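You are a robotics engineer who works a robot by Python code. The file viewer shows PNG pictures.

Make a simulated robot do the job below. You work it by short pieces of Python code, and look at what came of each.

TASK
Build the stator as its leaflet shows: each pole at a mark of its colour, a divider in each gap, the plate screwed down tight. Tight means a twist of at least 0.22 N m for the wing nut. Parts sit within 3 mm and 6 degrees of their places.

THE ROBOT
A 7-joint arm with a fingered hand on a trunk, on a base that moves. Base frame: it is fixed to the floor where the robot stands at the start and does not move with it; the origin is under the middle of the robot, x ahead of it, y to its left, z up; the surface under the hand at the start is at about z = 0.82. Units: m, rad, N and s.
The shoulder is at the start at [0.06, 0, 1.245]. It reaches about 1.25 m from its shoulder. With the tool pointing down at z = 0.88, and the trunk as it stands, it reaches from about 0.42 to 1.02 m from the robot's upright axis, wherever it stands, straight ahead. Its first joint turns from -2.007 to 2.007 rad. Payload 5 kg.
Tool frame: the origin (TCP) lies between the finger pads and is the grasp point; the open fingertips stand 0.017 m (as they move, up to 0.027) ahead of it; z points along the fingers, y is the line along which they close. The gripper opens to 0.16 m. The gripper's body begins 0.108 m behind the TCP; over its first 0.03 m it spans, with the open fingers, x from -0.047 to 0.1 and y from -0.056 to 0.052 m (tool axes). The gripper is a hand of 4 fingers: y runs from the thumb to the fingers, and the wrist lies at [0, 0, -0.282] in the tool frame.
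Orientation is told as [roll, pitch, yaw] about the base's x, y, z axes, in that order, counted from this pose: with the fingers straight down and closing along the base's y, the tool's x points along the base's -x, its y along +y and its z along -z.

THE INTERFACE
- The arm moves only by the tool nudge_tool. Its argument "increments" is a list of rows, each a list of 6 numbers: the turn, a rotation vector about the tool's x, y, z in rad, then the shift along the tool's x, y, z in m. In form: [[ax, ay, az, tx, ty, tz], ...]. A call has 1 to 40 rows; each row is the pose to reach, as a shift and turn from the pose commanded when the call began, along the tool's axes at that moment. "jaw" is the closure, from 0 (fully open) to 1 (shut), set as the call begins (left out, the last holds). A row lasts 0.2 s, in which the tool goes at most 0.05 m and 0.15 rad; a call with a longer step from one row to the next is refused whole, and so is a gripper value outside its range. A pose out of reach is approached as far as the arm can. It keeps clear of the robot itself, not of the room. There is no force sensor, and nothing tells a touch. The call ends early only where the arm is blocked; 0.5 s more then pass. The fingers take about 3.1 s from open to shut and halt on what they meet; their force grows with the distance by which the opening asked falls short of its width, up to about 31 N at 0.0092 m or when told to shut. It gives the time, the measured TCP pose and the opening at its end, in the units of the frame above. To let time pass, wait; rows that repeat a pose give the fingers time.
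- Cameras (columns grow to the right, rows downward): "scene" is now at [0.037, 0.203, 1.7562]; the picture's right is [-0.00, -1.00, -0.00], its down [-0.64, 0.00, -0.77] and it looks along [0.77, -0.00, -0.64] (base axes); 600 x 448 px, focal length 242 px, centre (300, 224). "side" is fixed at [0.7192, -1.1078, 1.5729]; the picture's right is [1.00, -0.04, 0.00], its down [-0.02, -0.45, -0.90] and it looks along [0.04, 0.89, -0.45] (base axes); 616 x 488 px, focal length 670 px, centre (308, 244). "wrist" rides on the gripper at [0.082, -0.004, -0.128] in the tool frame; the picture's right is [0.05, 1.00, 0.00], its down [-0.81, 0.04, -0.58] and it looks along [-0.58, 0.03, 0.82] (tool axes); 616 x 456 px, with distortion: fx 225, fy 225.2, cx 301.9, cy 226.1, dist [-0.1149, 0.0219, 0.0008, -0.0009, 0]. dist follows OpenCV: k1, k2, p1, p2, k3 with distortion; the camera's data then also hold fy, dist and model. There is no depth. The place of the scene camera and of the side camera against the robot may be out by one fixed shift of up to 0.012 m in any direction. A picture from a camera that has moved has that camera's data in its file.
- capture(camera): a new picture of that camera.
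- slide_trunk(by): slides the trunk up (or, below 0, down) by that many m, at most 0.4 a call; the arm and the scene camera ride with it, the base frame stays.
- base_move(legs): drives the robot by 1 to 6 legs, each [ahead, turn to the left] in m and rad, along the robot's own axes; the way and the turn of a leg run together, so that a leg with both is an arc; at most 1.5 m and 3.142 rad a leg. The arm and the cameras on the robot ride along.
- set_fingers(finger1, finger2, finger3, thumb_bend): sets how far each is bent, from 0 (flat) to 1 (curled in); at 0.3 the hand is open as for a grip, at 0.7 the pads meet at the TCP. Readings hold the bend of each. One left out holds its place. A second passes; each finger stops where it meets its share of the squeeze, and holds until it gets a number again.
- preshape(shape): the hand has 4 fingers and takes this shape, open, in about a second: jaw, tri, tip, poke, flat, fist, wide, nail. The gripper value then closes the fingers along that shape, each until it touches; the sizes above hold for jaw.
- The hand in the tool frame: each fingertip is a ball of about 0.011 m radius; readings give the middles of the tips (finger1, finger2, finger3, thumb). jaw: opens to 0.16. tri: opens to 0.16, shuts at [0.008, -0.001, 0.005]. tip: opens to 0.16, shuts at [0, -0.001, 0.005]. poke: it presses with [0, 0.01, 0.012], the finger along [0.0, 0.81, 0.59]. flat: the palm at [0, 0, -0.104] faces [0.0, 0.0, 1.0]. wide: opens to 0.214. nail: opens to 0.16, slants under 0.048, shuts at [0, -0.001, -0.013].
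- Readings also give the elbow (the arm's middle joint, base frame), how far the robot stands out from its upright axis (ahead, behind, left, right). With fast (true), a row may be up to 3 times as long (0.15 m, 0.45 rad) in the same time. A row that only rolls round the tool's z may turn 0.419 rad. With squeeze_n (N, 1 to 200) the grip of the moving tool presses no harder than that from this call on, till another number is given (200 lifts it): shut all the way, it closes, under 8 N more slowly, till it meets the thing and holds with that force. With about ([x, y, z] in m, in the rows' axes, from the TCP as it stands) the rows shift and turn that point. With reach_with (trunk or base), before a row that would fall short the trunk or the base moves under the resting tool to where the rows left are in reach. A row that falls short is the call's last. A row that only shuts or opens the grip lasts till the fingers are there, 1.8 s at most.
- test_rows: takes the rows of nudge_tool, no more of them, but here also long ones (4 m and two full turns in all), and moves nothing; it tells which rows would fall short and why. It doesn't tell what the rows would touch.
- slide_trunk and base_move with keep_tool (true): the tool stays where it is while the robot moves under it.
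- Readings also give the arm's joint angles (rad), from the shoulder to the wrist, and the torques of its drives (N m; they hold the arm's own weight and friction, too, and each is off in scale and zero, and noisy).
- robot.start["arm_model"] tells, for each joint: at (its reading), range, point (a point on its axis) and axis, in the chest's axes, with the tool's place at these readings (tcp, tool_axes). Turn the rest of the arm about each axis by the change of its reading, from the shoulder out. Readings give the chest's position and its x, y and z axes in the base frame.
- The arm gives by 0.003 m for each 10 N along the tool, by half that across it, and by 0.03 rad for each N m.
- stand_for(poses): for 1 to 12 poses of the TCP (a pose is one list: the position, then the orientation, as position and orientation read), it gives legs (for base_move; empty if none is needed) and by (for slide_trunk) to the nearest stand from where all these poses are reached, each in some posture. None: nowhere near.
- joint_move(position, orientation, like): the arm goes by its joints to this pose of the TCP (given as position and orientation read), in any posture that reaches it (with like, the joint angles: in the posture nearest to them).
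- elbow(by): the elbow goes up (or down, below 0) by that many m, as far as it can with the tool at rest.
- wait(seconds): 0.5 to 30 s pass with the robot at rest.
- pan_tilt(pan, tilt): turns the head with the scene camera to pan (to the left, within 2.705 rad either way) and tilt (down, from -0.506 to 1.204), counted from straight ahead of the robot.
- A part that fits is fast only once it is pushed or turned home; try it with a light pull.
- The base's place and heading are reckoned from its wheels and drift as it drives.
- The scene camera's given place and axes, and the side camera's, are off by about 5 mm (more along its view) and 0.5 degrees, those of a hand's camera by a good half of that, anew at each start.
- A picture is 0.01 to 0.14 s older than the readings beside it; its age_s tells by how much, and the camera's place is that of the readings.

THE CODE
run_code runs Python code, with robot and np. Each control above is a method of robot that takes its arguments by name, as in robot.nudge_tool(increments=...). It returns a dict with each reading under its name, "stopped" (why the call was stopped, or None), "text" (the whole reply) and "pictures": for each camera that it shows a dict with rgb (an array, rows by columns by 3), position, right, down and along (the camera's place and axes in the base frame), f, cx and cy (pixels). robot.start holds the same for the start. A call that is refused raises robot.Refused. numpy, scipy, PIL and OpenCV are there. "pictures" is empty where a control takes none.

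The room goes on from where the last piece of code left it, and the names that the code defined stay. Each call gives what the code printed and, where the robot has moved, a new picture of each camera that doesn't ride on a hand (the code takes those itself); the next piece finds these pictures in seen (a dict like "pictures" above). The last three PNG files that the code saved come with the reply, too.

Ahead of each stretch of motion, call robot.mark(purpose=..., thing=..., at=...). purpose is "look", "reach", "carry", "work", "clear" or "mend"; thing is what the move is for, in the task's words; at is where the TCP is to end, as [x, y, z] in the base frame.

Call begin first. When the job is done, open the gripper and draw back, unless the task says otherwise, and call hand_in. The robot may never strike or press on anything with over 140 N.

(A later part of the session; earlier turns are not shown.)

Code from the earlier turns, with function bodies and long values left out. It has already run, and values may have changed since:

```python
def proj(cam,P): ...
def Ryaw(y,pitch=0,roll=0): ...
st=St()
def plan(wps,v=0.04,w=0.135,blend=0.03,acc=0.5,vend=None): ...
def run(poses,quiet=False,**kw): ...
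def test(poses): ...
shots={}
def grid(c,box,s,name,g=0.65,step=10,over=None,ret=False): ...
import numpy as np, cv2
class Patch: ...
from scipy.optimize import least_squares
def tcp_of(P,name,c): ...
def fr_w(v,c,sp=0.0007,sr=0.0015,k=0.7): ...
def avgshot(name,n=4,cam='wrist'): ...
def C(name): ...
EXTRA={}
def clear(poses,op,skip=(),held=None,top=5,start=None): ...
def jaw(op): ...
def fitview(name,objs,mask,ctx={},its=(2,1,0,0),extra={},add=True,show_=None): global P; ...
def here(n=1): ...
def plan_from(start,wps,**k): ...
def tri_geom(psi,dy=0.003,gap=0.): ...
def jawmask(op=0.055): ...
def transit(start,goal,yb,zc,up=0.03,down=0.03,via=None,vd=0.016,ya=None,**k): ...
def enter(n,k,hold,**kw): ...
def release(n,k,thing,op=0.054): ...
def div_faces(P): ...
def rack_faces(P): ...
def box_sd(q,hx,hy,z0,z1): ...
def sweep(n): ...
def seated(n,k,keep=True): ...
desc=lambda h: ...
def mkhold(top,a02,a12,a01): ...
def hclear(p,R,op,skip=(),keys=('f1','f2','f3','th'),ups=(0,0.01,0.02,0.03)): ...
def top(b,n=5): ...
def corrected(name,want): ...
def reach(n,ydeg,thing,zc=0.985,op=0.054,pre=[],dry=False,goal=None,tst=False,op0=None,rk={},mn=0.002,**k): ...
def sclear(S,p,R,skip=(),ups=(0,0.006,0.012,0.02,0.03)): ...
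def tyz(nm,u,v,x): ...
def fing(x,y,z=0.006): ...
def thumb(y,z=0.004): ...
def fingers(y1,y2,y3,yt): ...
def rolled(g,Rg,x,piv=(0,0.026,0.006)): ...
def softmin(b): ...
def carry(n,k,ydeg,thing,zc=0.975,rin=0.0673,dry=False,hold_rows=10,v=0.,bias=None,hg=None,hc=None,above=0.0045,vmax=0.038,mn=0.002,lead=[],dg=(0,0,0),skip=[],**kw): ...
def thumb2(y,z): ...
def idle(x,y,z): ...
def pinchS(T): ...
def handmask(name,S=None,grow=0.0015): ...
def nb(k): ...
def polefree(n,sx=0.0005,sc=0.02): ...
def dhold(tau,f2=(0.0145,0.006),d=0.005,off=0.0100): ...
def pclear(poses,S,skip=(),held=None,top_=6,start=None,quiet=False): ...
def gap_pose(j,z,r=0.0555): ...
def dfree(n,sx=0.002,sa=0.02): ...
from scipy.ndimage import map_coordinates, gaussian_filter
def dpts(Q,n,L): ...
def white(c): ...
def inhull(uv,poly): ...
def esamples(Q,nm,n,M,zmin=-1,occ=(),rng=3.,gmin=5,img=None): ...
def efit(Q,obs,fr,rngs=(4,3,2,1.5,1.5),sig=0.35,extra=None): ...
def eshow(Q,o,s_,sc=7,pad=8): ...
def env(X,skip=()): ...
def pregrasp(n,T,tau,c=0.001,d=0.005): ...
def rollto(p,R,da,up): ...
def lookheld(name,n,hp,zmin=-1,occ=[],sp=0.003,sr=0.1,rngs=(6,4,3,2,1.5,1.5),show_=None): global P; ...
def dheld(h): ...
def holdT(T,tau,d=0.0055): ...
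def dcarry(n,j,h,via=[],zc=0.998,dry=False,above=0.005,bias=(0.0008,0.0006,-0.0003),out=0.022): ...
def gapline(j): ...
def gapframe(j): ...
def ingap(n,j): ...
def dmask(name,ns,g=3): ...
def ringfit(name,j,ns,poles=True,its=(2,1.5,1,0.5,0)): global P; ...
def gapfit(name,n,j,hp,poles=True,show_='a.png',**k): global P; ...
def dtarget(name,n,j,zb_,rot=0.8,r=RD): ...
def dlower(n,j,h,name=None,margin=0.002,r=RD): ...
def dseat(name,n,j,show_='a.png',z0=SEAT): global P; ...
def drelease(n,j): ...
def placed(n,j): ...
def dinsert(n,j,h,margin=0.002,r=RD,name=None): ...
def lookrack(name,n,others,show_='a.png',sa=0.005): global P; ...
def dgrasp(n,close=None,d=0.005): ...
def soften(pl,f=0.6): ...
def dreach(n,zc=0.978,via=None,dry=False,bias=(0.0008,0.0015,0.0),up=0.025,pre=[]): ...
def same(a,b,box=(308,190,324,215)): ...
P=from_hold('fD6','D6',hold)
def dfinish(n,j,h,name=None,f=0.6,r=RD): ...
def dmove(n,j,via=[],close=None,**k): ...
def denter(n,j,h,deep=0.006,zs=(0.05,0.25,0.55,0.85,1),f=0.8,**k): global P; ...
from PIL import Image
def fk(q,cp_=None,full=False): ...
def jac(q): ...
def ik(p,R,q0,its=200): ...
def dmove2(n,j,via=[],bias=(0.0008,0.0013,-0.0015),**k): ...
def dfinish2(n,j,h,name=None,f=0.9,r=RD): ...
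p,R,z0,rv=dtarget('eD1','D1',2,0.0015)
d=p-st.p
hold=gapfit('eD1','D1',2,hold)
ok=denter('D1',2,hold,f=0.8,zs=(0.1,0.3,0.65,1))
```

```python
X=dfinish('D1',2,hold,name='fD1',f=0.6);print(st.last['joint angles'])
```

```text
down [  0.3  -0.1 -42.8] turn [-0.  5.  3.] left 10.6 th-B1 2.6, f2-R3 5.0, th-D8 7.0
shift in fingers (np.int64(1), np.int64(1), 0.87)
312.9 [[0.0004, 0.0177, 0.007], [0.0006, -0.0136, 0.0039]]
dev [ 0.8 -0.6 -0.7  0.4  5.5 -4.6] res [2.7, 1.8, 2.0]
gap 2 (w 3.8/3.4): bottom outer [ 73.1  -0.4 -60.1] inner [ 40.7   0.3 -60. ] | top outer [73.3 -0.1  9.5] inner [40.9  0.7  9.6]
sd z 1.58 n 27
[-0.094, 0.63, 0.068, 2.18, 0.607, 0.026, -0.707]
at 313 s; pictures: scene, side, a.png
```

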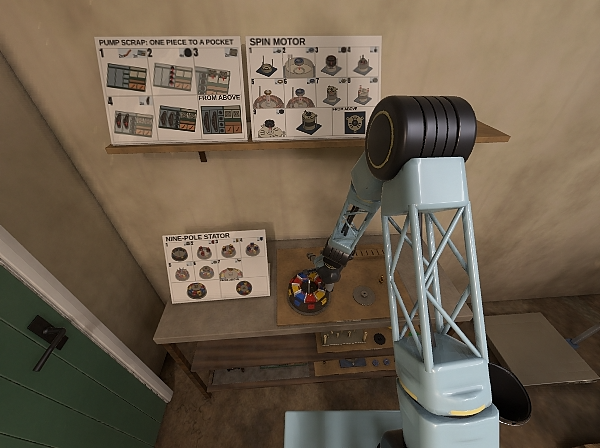

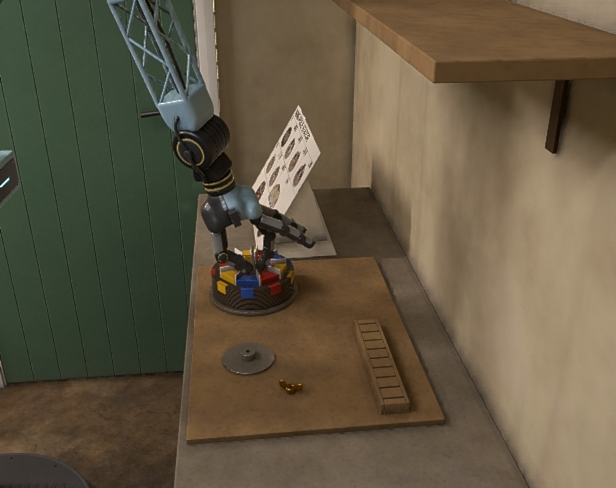

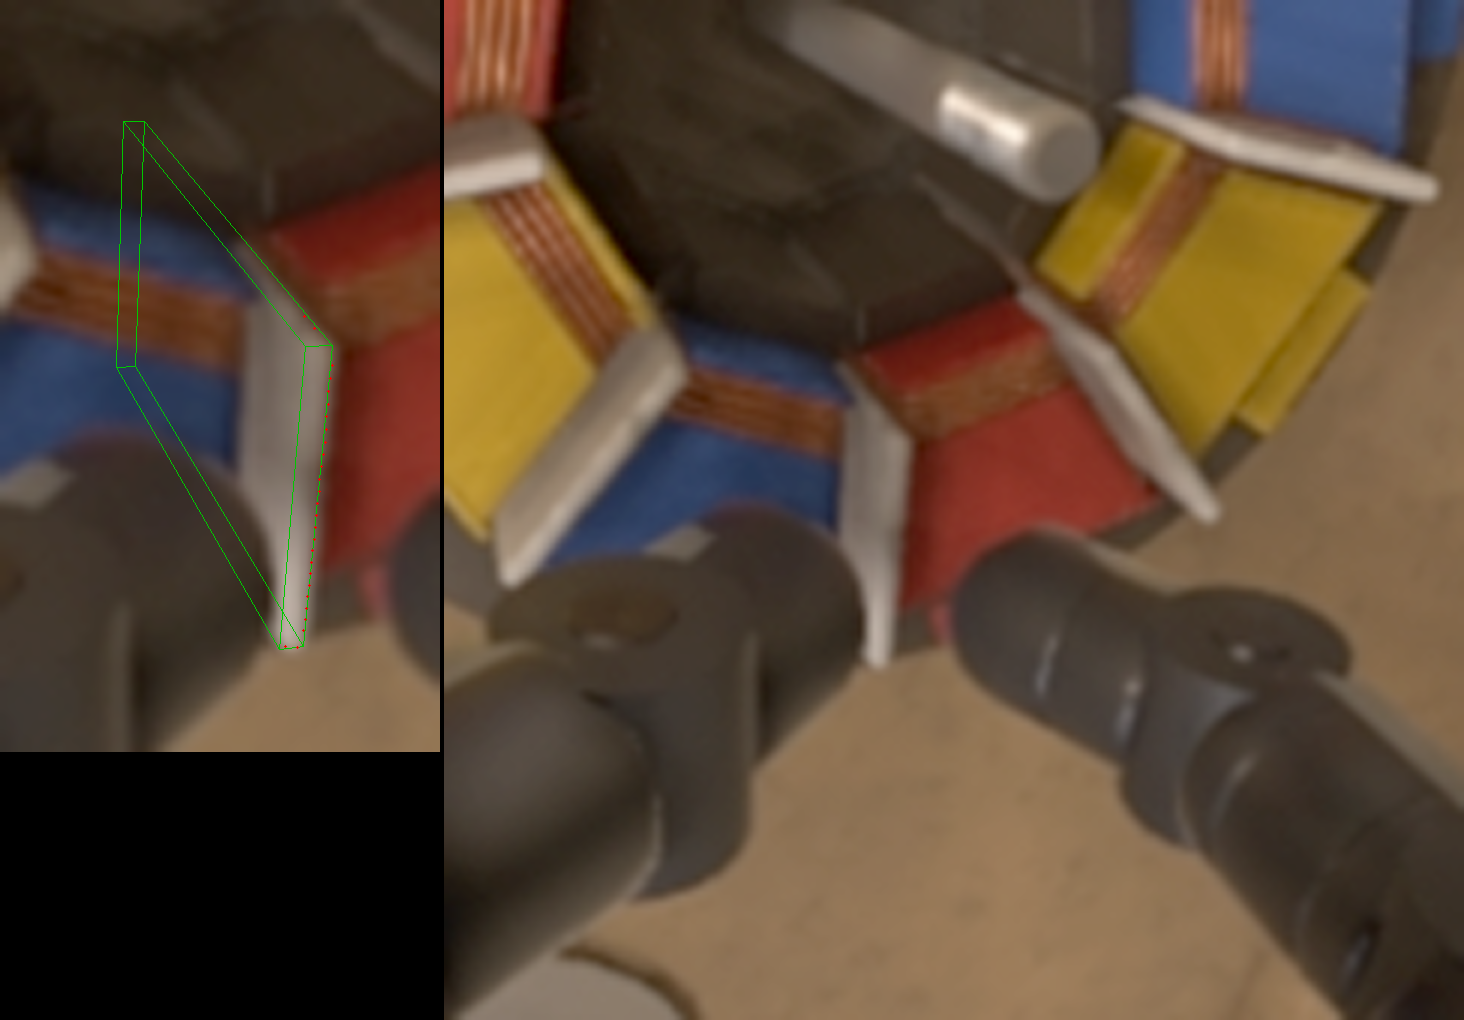

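```python
placed('D1',2)
import inspect
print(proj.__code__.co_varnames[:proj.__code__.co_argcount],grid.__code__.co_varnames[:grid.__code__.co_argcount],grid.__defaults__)
print(list(shots.keys()))
print(list(shots['sD1'].keys()))
zb=P['zb']
def vis(X,rad):
    out=[]
    for k,c in shots.items():
        try:
            u=np.array(proj(c,np.array(X))).ravel()
        except Exception as e:
            continue
        d=(np.array(X)-np.array(c['position']));dist=np.linalg.norm(d);z=d@np.array(c['along'])
        if z>0 and z/dist>0.55 and 20<u[0]<c['rgb'].shape[1]-20 and 20<u[1]<c['rgb'].shape[0]-20: out.append((round(float(c['f']/dist/1000),2),k,np.round(u[:2]).tolist(),round(float(np.degrees(np.arcsin(-d[2]/dist))))))
    return sorted(out,reverse=True)
print(vis([0.651,-0.078,zb+0.01],0.05)[:25]);print(vis([0.730,-0.176,zb+0.01],0.02)[:25])
```

```text
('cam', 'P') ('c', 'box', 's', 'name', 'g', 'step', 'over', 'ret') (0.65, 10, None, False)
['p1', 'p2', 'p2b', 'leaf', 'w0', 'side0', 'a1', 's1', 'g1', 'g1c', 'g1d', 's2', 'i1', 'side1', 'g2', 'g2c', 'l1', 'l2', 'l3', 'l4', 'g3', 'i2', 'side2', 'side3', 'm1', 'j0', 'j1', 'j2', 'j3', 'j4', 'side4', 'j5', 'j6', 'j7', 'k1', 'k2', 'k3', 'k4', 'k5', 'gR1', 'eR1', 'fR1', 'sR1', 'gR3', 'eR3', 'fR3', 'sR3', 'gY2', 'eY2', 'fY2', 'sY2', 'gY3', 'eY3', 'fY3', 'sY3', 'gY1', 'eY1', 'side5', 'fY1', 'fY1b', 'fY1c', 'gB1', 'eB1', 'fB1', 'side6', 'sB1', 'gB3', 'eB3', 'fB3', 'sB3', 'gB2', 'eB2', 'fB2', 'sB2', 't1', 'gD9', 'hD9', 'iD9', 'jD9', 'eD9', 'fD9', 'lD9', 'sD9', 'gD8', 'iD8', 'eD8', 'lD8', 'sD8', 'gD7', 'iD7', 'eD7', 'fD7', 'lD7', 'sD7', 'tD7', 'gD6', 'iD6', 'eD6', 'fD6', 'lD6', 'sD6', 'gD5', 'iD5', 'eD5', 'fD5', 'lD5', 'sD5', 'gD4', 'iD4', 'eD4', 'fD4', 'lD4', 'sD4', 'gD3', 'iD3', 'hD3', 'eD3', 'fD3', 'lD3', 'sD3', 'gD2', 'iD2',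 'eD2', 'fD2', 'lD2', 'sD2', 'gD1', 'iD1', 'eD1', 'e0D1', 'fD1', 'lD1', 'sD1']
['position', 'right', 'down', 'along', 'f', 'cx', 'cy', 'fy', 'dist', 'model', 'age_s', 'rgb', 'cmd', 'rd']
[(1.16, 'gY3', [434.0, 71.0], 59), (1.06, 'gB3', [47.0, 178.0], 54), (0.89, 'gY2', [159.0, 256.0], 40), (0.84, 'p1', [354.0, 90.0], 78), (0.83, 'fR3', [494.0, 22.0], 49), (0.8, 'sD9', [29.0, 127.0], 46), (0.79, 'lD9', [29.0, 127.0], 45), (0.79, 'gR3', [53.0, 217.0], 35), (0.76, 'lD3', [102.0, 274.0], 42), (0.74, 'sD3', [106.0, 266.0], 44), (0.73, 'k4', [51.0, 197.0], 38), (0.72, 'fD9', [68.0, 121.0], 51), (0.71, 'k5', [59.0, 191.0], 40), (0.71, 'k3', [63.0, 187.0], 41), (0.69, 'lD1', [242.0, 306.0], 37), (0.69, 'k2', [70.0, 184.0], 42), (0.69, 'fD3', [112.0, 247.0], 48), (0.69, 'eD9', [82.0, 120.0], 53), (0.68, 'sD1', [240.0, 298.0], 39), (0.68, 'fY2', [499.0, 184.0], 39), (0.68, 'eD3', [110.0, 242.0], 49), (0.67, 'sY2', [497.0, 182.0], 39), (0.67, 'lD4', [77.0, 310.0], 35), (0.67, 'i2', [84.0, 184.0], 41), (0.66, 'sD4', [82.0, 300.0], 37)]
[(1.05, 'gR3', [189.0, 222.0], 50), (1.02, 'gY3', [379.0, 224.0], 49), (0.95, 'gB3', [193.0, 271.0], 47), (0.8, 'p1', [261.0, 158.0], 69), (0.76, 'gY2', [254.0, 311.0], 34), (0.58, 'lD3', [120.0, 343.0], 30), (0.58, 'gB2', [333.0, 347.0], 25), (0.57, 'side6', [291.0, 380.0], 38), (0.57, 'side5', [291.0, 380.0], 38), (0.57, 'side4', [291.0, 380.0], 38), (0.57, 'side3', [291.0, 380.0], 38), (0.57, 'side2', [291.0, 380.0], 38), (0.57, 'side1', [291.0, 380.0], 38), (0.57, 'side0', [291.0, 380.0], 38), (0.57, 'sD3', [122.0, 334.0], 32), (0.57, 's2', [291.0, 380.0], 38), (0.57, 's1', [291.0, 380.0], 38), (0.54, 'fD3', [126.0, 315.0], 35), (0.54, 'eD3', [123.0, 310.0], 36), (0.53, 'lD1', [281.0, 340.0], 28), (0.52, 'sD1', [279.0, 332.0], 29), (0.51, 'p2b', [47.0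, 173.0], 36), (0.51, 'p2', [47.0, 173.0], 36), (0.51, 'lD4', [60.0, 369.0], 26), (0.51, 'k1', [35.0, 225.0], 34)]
at 313 s; pictures: none, as the robot has not moved
```

```python
def cropat(k,X,rad,px=480,g=0.65,step=0):
    c=shots[k];u=np.array(proj(c,np.array(X))).ravel();dist=np.linalg.norm(np.array(X)-np.array(c['position']));r=int(c['f']*rad/dist*1.15)+2
    box=(max(0,int(u[0])-r),max(0,int(u[1])-r),min(c['rgb'].shape[1],int(u[0])+r),min(c['rgb'].shape[0],int(u[1])+r));s=max(2,int(px/(2*r)))
    return np.array(grid(c,box,s,None,g=g,step=step,ret=True))
def tile(ims,name,ncol=3):
    h=max(i.shape[0] for i in ims);w=max(i.shape[1] for i in ims);nr=(len(ims)+ncol-1)//ncol;o=np.zeros((nr*(h+3),ncol*(w+3),3),np.uint8)
    for k,i in enumerate(ims): o[(k//ncol)*(h+3):(k//ncol)*(h+3)+i.shape[0],(k%ncol)*(w+3):(k%ncol)*(w+3)+i.shape[1]]=i[...,:3]
    Image.fromarray(o).save(name)
avgshot('side7',10,'side')
tile([cropat(k,[0.651,-0.078,zb+0.005],0.058) for k in ['gY3','gB3','gY2','p1','gR3','side7']],'a.png')
tile([cropat(k,[0.730,-0.176,zb+0.008],0.03) for k in ['gY3','gB3','gY2','p1','gR3','side7']],'b.png')
Image.fromarray(np.array(grid(shots['leaf'],(0,0,shots['leaf']['rgb'].shape[1],shots['leaf']['rgb'].shape[0]),2,None,step=0,ret=True))).save('c.png')
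```

```text
at 313 s; pictures: a.png, b.png, c.png
```

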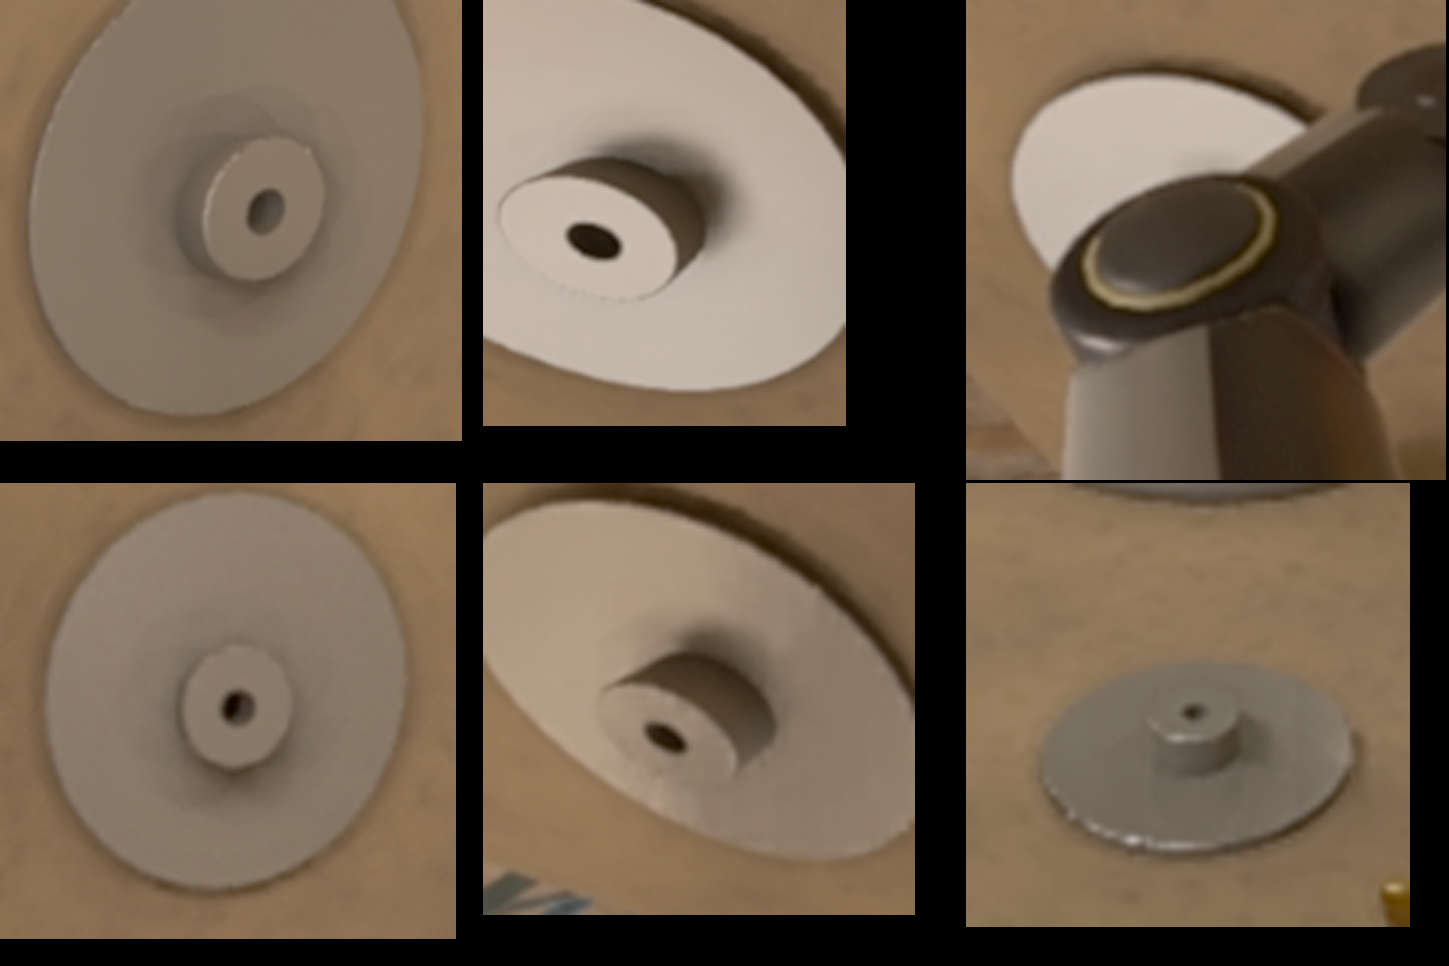

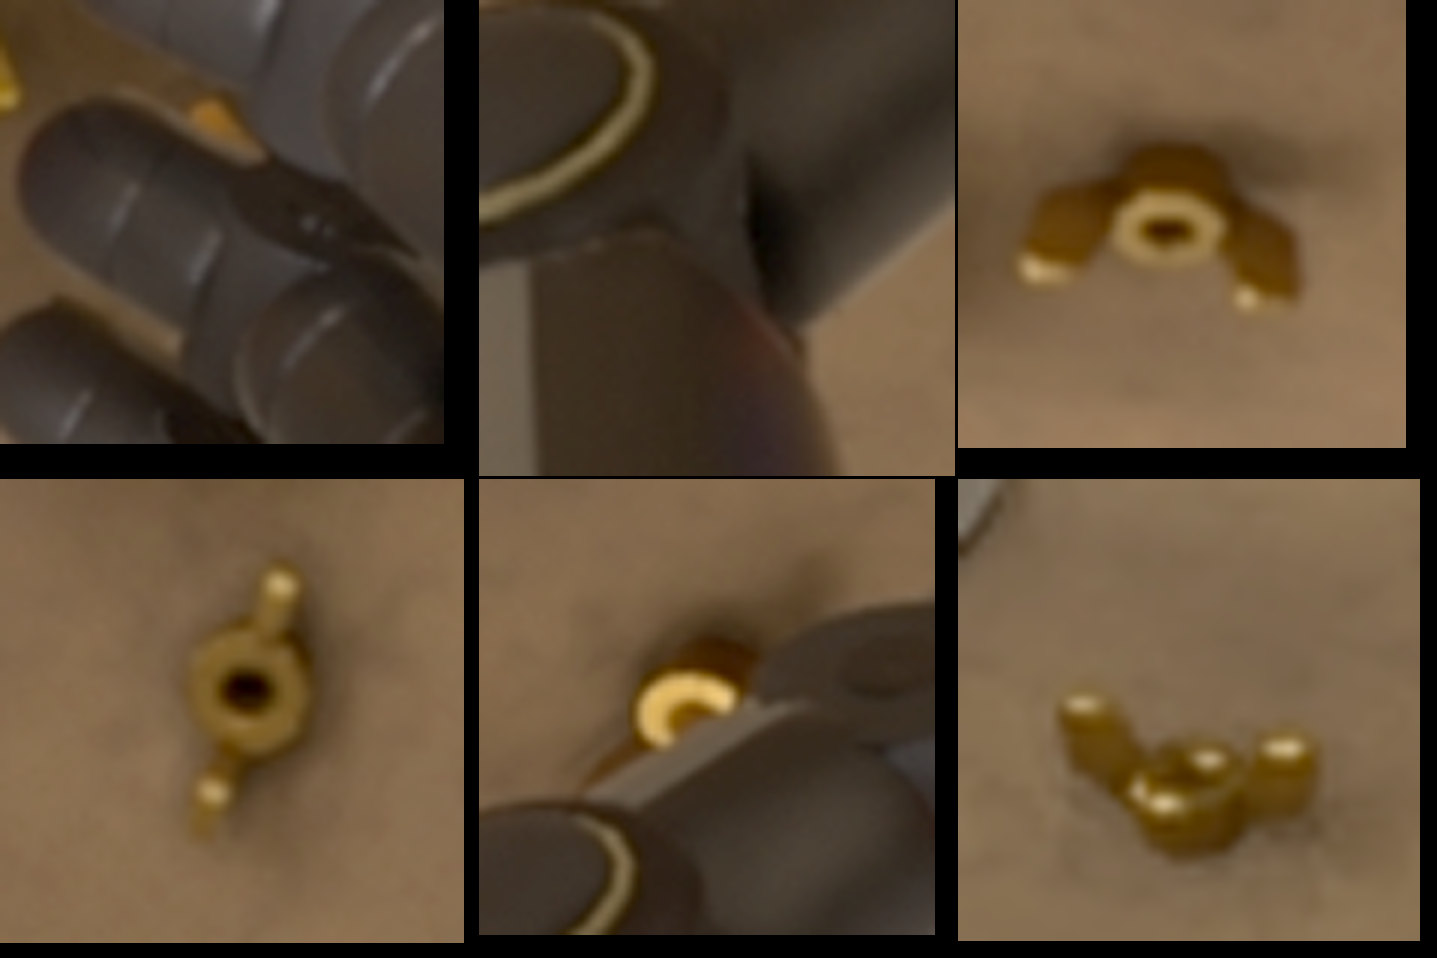

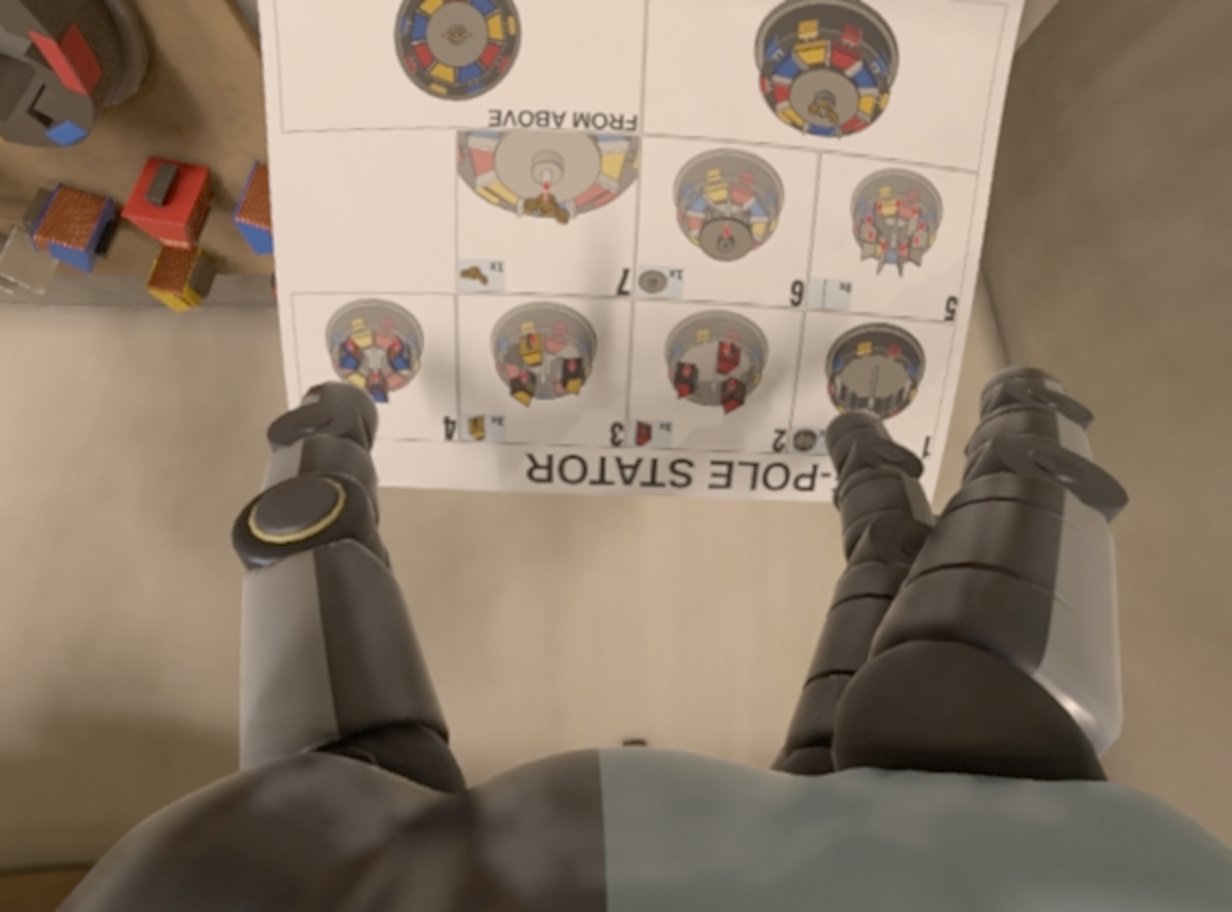

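```python
from PIL import ImageDraw
import cv2
def PR(c,X):
    X=np.atleast_2d(X);d=X-np.array(c['position']);x=d@np.array(c['right']);y=d@np.array(c['down']);z=d@np.array(c['along']);x=x/z;y=y/z
    if c.get('dist') is not None:
        k1,k2,p1,p2,k3=c['dist'];r2=x*x+y*y;f=1+k1*r2+k2*r2*r2+k3*r2**3;x,y=x*f+2*p1*x*y+p2*(r2+2*x*x),y*f+p1*(r2+2*y*y)+2*p2*x*y
    return np.c_[c['f']*x+c['cx'],c.get('fy',c['f'])*y+c['cy']]
c=C('gY3');X=np.array([0.651,-0.078,zb]);print(PR(c,X),proj(c,X),proj(shots['gY3'],X),list(c.keys()))
print({k:round(float(v),4) for k,v in P.items() if k.split('.')[0] in ('gY3','gB3','gR3','p1','gY2','side0','side','cam','hand','wrist')})
print(sorted(set(k.split('.')[0] for k in P)))
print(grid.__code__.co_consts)
```

```text
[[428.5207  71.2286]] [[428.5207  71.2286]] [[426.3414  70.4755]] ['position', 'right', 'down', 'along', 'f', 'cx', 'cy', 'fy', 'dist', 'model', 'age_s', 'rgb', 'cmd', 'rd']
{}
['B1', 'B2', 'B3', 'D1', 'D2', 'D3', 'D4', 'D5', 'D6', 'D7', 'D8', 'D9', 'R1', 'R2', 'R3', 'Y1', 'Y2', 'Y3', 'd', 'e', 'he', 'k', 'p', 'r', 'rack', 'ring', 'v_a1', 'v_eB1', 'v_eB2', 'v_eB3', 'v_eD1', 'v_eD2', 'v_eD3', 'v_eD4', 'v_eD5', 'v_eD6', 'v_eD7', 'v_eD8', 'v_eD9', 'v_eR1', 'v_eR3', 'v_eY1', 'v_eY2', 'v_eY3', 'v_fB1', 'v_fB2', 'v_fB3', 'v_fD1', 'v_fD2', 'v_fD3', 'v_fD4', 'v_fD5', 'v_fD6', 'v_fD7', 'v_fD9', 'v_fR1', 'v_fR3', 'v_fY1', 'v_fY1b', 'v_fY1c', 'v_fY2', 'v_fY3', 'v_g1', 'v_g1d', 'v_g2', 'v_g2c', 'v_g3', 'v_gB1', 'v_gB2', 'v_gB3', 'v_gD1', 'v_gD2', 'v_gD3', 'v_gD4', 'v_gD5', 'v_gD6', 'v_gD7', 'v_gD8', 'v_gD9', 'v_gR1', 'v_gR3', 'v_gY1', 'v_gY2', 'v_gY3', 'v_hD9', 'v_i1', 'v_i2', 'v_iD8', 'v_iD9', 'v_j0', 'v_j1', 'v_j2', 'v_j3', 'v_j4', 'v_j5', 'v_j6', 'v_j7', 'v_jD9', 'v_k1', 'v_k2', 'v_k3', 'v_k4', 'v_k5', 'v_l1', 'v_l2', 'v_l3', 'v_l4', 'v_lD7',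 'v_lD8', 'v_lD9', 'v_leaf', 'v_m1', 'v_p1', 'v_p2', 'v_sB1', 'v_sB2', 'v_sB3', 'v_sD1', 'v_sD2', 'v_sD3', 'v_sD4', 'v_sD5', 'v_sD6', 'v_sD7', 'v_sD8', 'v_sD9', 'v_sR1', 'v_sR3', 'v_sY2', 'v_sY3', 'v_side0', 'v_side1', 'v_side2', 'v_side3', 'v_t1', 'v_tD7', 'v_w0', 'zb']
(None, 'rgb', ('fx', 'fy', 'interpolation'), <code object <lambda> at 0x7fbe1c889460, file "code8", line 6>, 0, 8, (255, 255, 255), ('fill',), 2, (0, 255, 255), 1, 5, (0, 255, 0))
at 313 s; pictures: none, as the robot has not moved
```

```python
def lin(c): return gaussian_filter(c['rgb'].astype(float),(0.6,0.6,0))
def edges(c,X,rng,I=None,minG=3.0,closed=True,sign=None):
    # X: curve points in 3D; returns the observed edge px, normals, strength
    I=lin(c) if I is None else I;u=PR(c,X);T=np.gradient(u,axis=0);T/=np.linalg.norm(T,axis=1)[:,None]+1e-12;N=np.c_[T[:,1],-T[:,0]]
    s=np.arange(-rng-1,rng+1.01,0.25);Q=u[:,None]+N[:,None]*s[None,:,None]
    V=np.stack([map_coordinates(I[...,k],[Q[...,1]-PXO,Q[...,0]-PXO],order=1,mode='nearest') for k in range(3)],-1)
    D=(V[:,4:]-V[:,:-4]);G=np.linalg.norm(D,axis=-1)/np.sqrt(3);ss=s[2:-2];k=G.argmax(1);i=np.arange(len(u));ok=(k>0)&(k<G.shape[1]-1)&(G[i,k]>minG)
    k=np.clip(k,1,G.shape[1]-2);a,b,cc=G[i,k-1],G[i,k],G[i,k+1];off=ss[k]+0.25*np.clip(0.5*(a-cc)/np.minimum(a-2*b+cc,-1e-6),-1,1)
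    H,W=I.shape[:2];ok&=(u[:,0]>3)&(u[:,0]<W-4)&(u[:,1]>3)&(u[:,1]<H-4)
    return u+N*off[:,None],N,ok,G[i,k]
PXO=0.0
def circ3(c0,r,n=60,R=np.eye(3),a0=0,a1=2*np.pi):
    a=np.linspace(a0,a1,n,endpoint=False);return np.array(c0)+np.c_[r*np.cos(a),r*np.sin(a),0*a]@R.T
def drawc(c,curves,pts=None,s=6,pad=6,g=0.65,box=None):
    U=np.vstack([PR(c,X) for X in curves]);H,W=c['rgb'].shape[:2]
    if box is None: box=(max(0,int(U[:,0].min())-pad),max(0,int(U[:,1].min())-pad),min(W,int(U[:,0].max())+pad),min(H,int(U[:,1].max())+pad))
    im=Image.fromarray(np.array(grid(c,box,s,None,g=g,step=0,ret=True))[...,:3]);d=ImageDraw.Draw(im);tr=lambda u:[((a-PXO-box[0]+0.5)*s,(b-PXO-box[1]+0.5)*s) for a,b in u]
    for X in curves: d.line(tr(PR(c,X)),fill=(0,255,0),width=1)
    if pts is not None:
        for a,b in tr(pts): d.ellipse((a-1,b-1,a+1,b+1),fill=(255,0,0))
    return np.array(im)
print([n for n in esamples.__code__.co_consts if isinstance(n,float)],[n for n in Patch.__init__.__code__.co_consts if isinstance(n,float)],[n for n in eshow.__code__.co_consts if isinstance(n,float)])
# rough: triangulate the hole
pl0=dict(x=0.6505,y=-0.078,r=0.050,t=0.003,rb=0.015,h=0.019,rh=0.0045)
def plcurves(q): return [circ3([q['x'],q['y'],zb+q['t']],q['r'],90),circ3([q['x'],q['y'],zb+q['h']],q['rb'],48),circ3([q['x'],q['y'],zb+q['h']],q['rh'],24),circ3([q['x'],q['y'],zb+q['t']],q['rb'],48)]
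tile([drawc(C(k),[np.vstack([X,X[:1]]) for X in plcurves(pl0)],s=4) for k in ['gY3','gB3','p1','gR3','side0']],'a.png')
```

```text
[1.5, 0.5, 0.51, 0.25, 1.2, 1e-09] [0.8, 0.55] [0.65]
at 313 s; pictures: a.png
```

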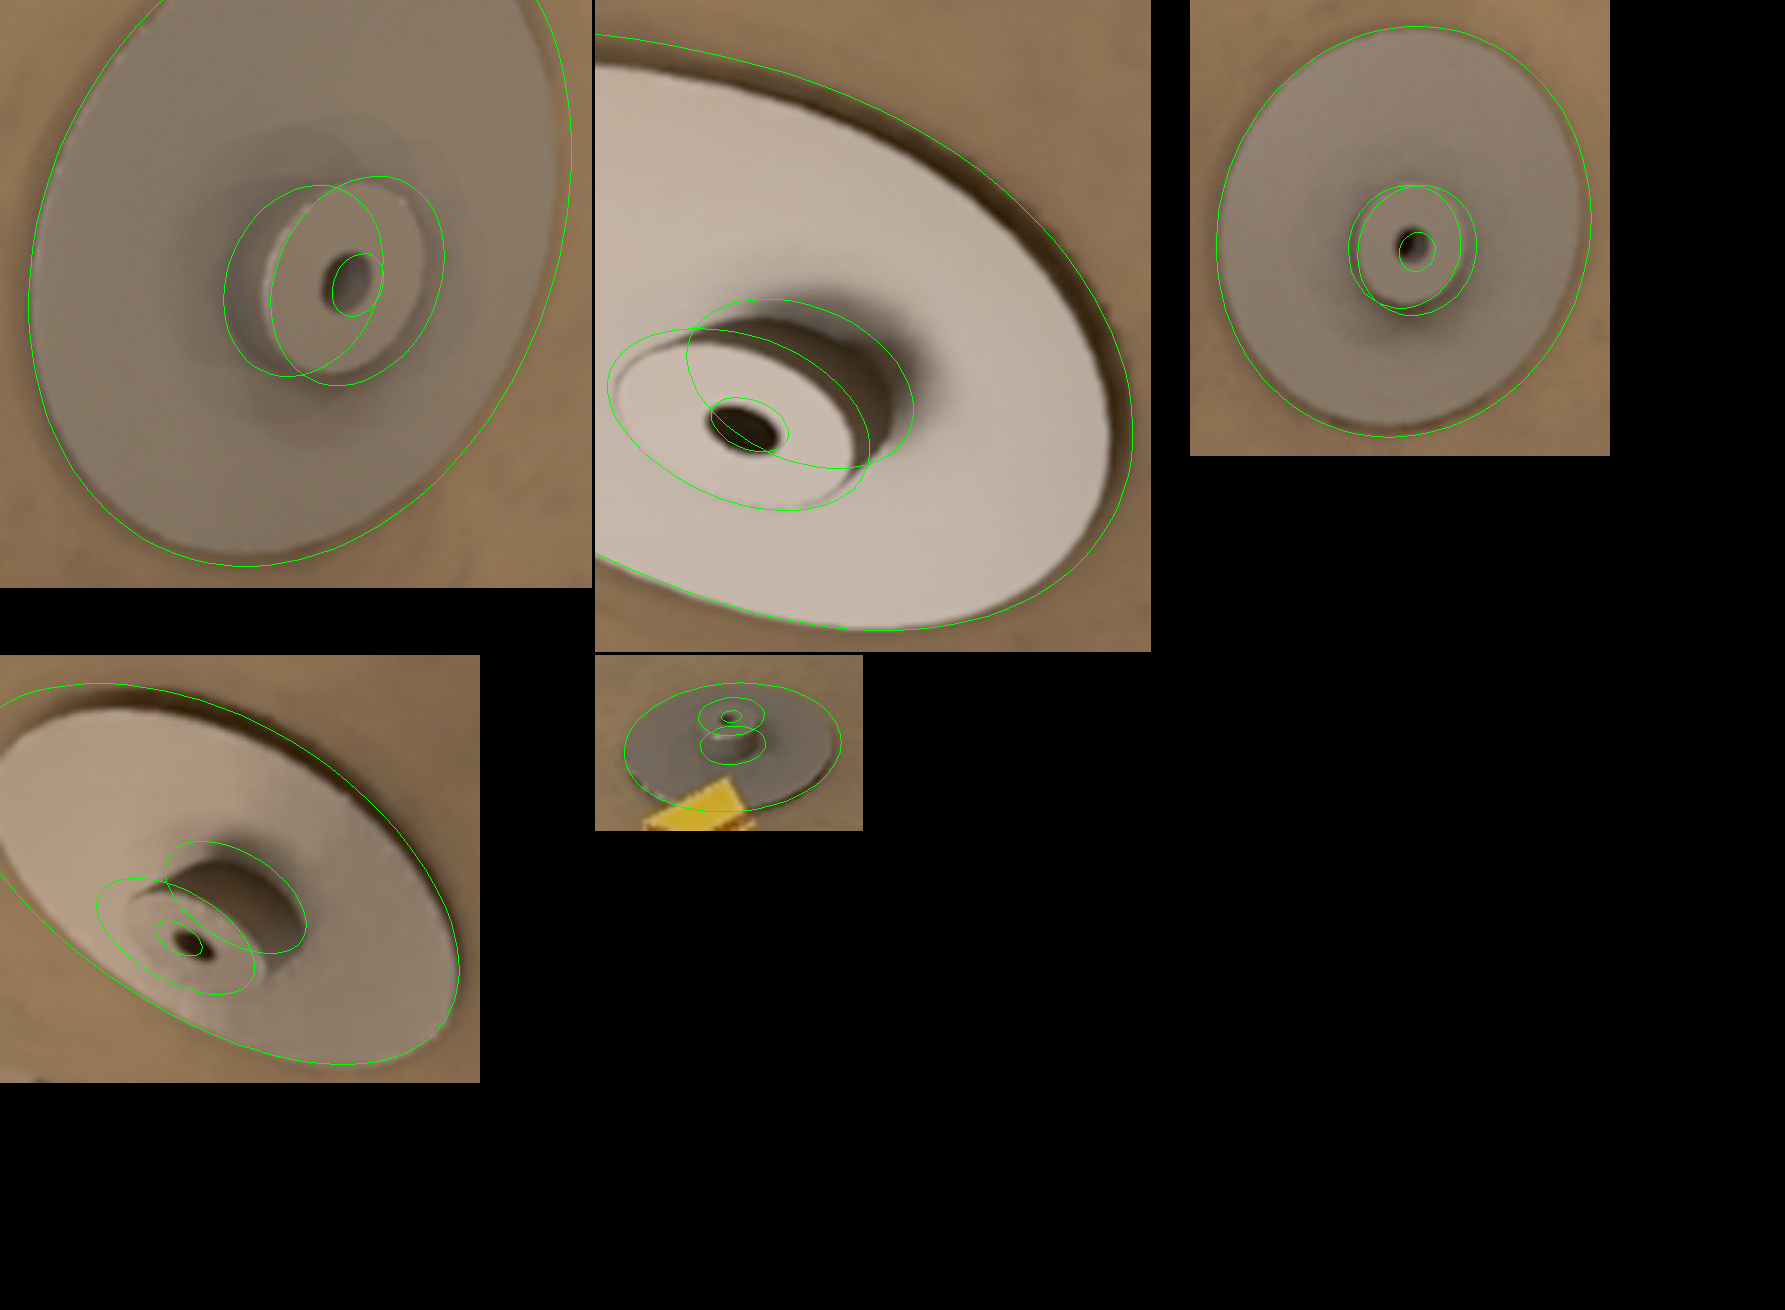

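```python
import dis,io
s=io.StringIO();dis.dis(esamples,file=s);L=[' '.join(l.split()[-2:]) if '(' in l else l.split()[-1] if l.strip() else '' for l in s.getvalue().splitlines()]
txt=[l for l in s.getvalue().splitlines()]
idx=[i for i,l in enumerate(txt) if '(0.5)' in l or 'map_coordinates' in l]
for i in idx:
    print('---');print(' '.join((l[l.find('('):] if '(' in l else l.split()[-2] if len(l.split())>2 else l.split()[-1]) for l in txt[max(0,i-14):i+26] if l.strip()))
```

```text
---
(ln) (max + NULL) (1) (int + NULL) (ln) (1.5) (/) 1 2 (m) (np) (arange + NULL|self) (m) 1 (0.5) (+) (m) (/) (s) (ln) (6) (bool(>)) (to L4) (s) (s) (ln) (*) (1.5) (>) (1) (s) (-) (ln) (*) (1.5) (>) (&) BINARY_SUBSCR (s)
---
2 BINARY_SUBSCR 2 BINARY_SUBSCR (all + NULL|self) 0 TO_BOOL (to L13) (to L8) (np) (arange + NULL|self) (rng) UNARY_NEGATIVE (0.5) (-) (rng) (0.51) (+) (0.25) 3 (ts) (p) (ts) (None) (None) 2 (None) 2 BINARY_SUBSCR (nr) (*) (+) (pp) (map_coordinates + NULL) (W) (pp) (None) (None) 2
---
3 (ts) (p) (ts) (None) (None) 2 (None) 2 BINARY_SUBSCR (nr) (*) (+) (pp) (map_coordinates + NULL) (W) (pp) (None) (None) 2 (1) 2 BINARY_SUBSCR (pp) (None) (None) 2 (0) 2 BINARY_SUBSCR 2 (3) (False) (('order', 'prefilter')) 4 (v) (v) (None) (-4) BINARY_SLICE
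at 313 s; pictures: none, as the robot has not moved
```

```python
views=['gY3','gB3','p1','gR3']
CC={k:C(k) for k in views};II={k:lin(CC[k]) for k in views}
q=dict(x=0.6503,y=-0.0790,r=0.048,t=0.003,rb=0.014,h=0.019,rh=0.0045)
for k in views: q[k+'x']=0.;q[k+'y']=0.
def cur(q,k):
    z=dict(q);z['x']=q['x']+q[k+'x'];z['y']=q['y']+q[k+'y'];return plcurves(z)
q['gR3x']=0.002
names=list(q)
for rng in (4,3,2,1.5,1.2,1.2):
    obs=[]
    for k in views:
        for i,X in enumerate(cur(q,k)):
            e,N,ok,G=edges(CC[k],X,rng,II[k],minG=2.0)
            v=np.array(CC[k]['position'])-X;rad=X-X.mean(0);face=(v[:,:2]*rad[:,:2]).sum(1)/np.linalg.norm(v[:,:2],axis=1)/np.linalg.norm(rad,axis=1)
            if i==3: ok&=(face>0.3)&(k in('gB3','gR3'))
            obs.append((k,i,e,N,ok))
    def res(v):
        z=dict(zip(names,v));r=[];cs={k:cur(z,k) for k in views}
        for k,i,e,N,ok in obs: r+=list((((PR(CC[k],cs[k][i])-e)*N).sum(1))[ok]/0.3)
        return np.r_[r,[z[k+a]/0.0007 for k in views for a in 'xy']]
    s=least_squares(res,[q[n] for n in names],loss='cauchy',x_scale=1e-3);q=dict(zip(names,s.x))
sd=np.sqrt(np.diag(np.linalg.inv(s.jac.T@s.jac)))
print({n:(round(q[n]*1e3,2),round(d*1e3,2)) for n,d in zip(names,sd)})
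PL=q
tile([drawc(CC[k],[np.vstack([X,X[:1]]) for X in cur(q,k)],np.vstack([e[ok] for kk,i,e,N,ok in obs if kk==k]),s=5) for k in views],'a.png',2)
```

```text
{'x': (np.float64(649.17), np.float64(0.55)), 'y': (np.float64(-79.61), np.float64(0.53)), 'r': (np.float64(47.23), np.float64(0.12)), 't': (np.float64(5.09), np.float64(0.52)), 'rb': (np.float64(13.5), np.float64(0.05)), 'h': (np.float64(19.14), np.float64(0.47)), 'rh': (np.float64(4.24), np.float64(0.04)), 'gY3x': (np.float64(-0.56), np.float64(0.61)), 'gY3y': (np.float64(-0.02), np.float64(0.51)), 'gB3x': (np.float64(0.26), np.float64(0.58)), 'gB3y': (np.float64(0.88), np.float64(0.61)), 'p1x': (np.float64(-0.13), np.float64(0.55)), 'p1y': (np.float64(-0.08), np.float64(0.51)), 'gR3x': (np.float64(1.82), np.float64(0.76)), 'gR3y': (np.float64(-1.74), np.float64(0.51))}
at 313 s; pictures: a.png
```

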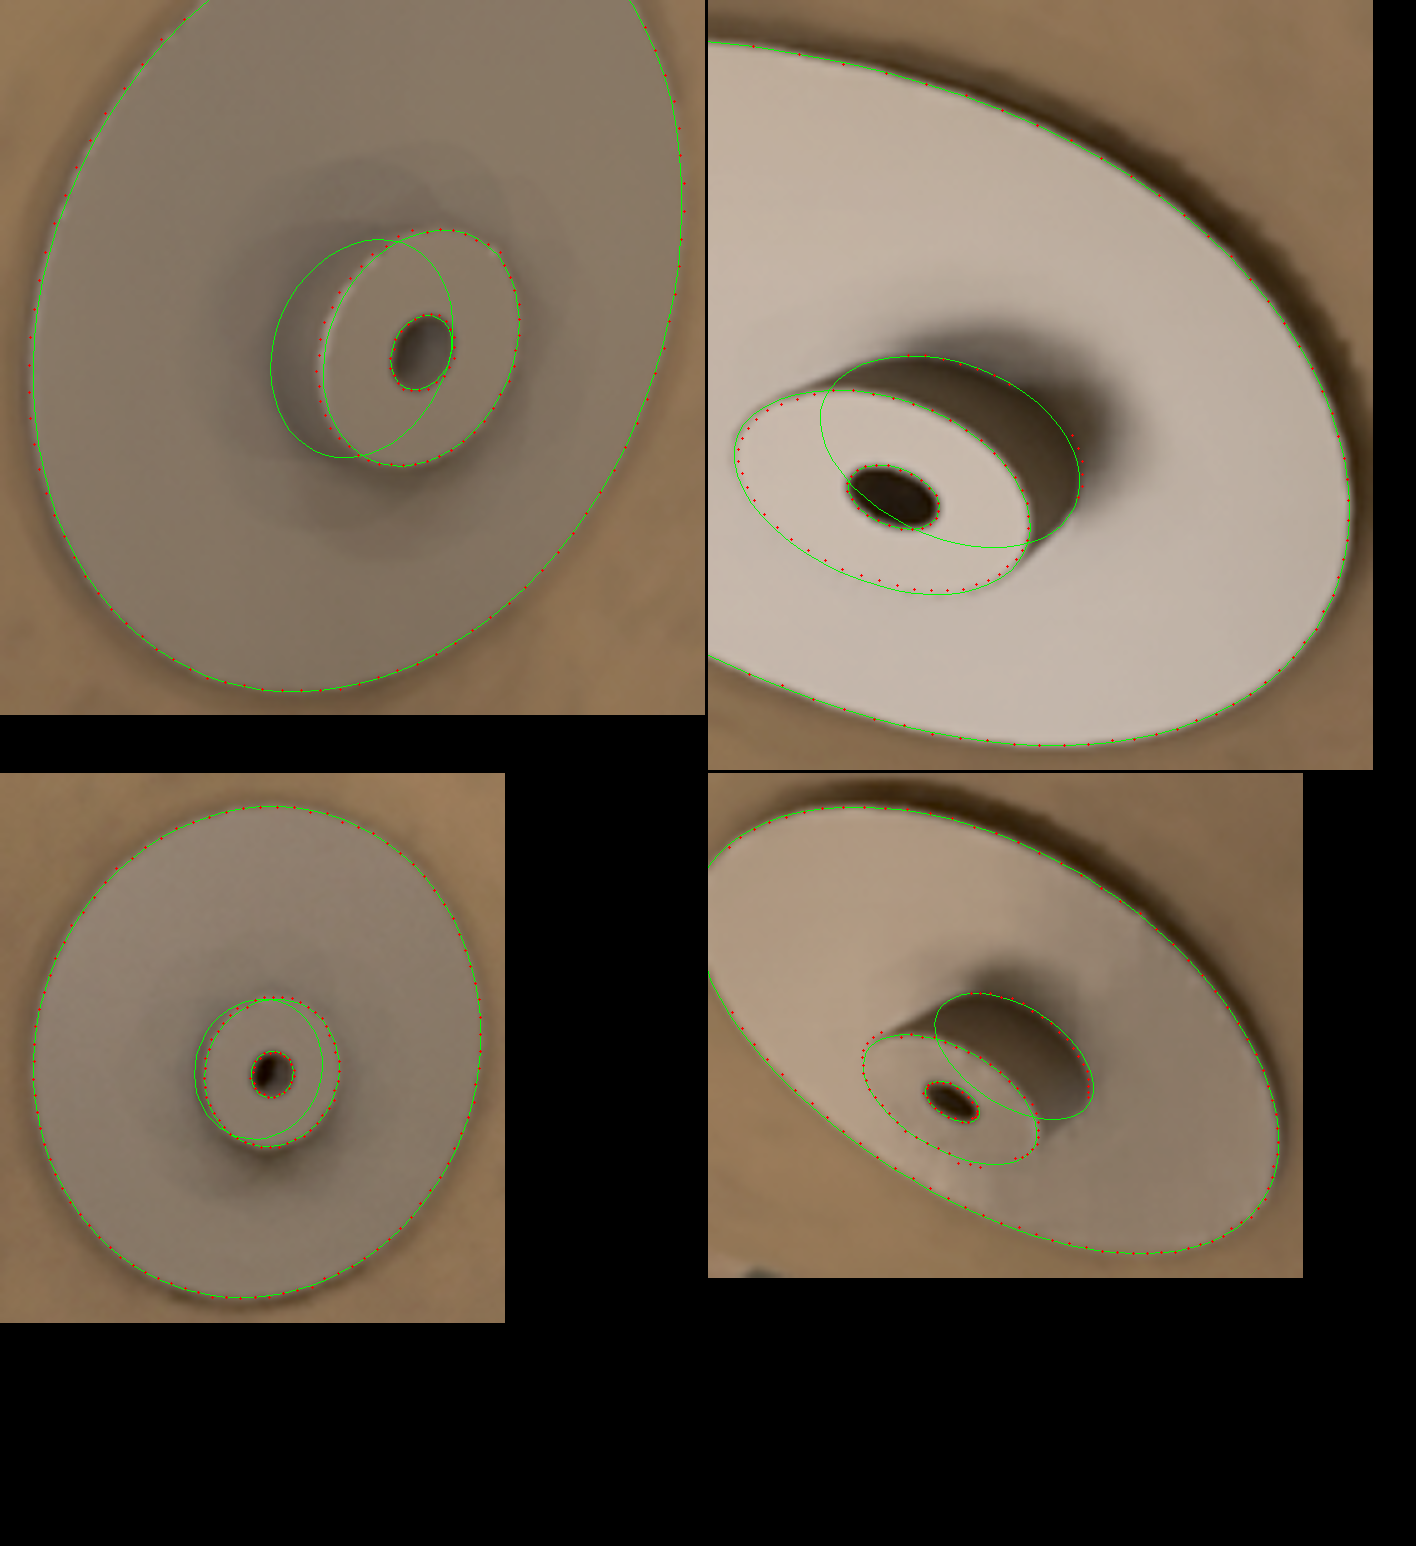

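```python
print({k:round(float(v),4) for k,v in P.items() if k.split('.')[0] in ('r','ring','k','he')})
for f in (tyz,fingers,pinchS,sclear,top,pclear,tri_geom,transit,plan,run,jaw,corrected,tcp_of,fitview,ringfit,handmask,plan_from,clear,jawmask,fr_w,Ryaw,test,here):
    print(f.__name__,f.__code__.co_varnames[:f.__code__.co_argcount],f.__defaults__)
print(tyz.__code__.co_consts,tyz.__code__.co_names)
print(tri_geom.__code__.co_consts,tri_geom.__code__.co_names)
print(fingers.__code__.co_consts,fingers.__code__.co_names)
print(EXTRA)
S0=np.array([P['ring.x'],P['ring.y'],zb+0.11])
tile([cropat(k,S0,0.018,step=0) for k in ['sD1','sD3','lD1','sD5','lD3','eD1']],'a.png')
```

```text
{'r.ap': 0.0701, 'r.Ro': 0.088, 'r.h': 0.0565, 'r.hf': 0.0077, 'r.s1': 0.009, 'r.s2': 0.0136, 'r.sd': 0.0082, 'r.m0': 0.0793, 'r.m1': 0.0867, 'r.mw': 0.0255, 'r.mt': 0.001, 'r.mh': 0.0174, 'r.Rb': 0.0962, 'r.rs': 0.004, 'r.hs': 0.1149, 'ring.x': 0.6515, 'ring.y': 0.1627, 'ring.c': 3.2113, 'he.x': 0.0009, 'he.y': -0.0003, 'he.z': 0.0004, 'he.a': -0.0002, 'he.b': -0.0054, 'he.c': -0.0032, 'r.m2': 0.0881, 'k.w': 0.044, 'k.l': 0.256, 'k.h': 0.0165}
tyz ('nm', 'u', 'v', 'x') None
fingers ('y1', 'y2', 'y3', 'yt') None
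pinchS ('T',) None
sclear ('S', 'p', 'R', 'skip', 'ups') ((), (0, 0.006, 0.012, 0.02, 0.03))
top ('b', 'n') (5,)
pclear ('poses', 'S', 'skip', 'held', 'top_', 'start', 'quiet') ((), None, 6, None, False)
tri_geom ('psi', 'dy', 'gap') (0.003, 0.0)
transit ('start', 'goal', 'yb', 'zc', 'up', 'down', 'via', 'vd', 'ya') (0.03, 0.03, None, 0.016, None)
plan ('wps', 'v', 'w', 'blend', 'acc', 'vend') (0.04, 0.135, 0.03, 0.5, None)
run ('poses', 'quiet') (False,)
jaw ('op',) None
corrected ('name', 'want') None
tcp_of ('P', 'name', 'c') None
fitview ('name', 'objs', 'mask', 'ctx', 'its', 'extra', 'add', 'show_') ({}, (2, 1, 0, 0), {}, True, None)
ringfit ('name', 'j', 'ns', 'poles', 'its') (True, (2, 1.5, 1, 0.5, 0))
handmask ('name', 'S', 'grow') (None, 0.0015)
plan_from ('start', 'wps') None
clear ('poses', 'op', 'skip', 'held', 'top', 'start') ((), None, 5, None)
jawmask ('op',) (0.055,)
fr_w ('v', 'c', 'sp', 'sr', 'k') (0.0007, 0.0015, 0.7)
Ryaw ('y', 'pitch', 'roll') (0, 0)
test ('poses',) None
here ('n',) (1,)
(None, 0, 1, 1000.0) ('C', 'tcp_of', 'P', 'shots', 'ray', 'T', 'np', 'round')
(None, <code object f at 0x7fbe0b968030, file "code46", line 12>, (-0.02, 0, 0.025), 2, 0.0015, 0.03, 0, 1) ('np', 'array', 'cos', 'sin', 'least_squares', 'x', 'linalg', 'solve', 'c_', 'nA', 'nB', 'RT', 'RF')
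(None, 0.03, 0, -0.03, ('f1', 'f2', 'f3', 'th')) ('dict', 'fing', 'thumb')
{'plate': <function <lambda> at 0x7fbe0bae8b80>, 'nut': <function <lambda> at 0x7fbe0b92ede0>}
at 313 s; pictures: a.png
```

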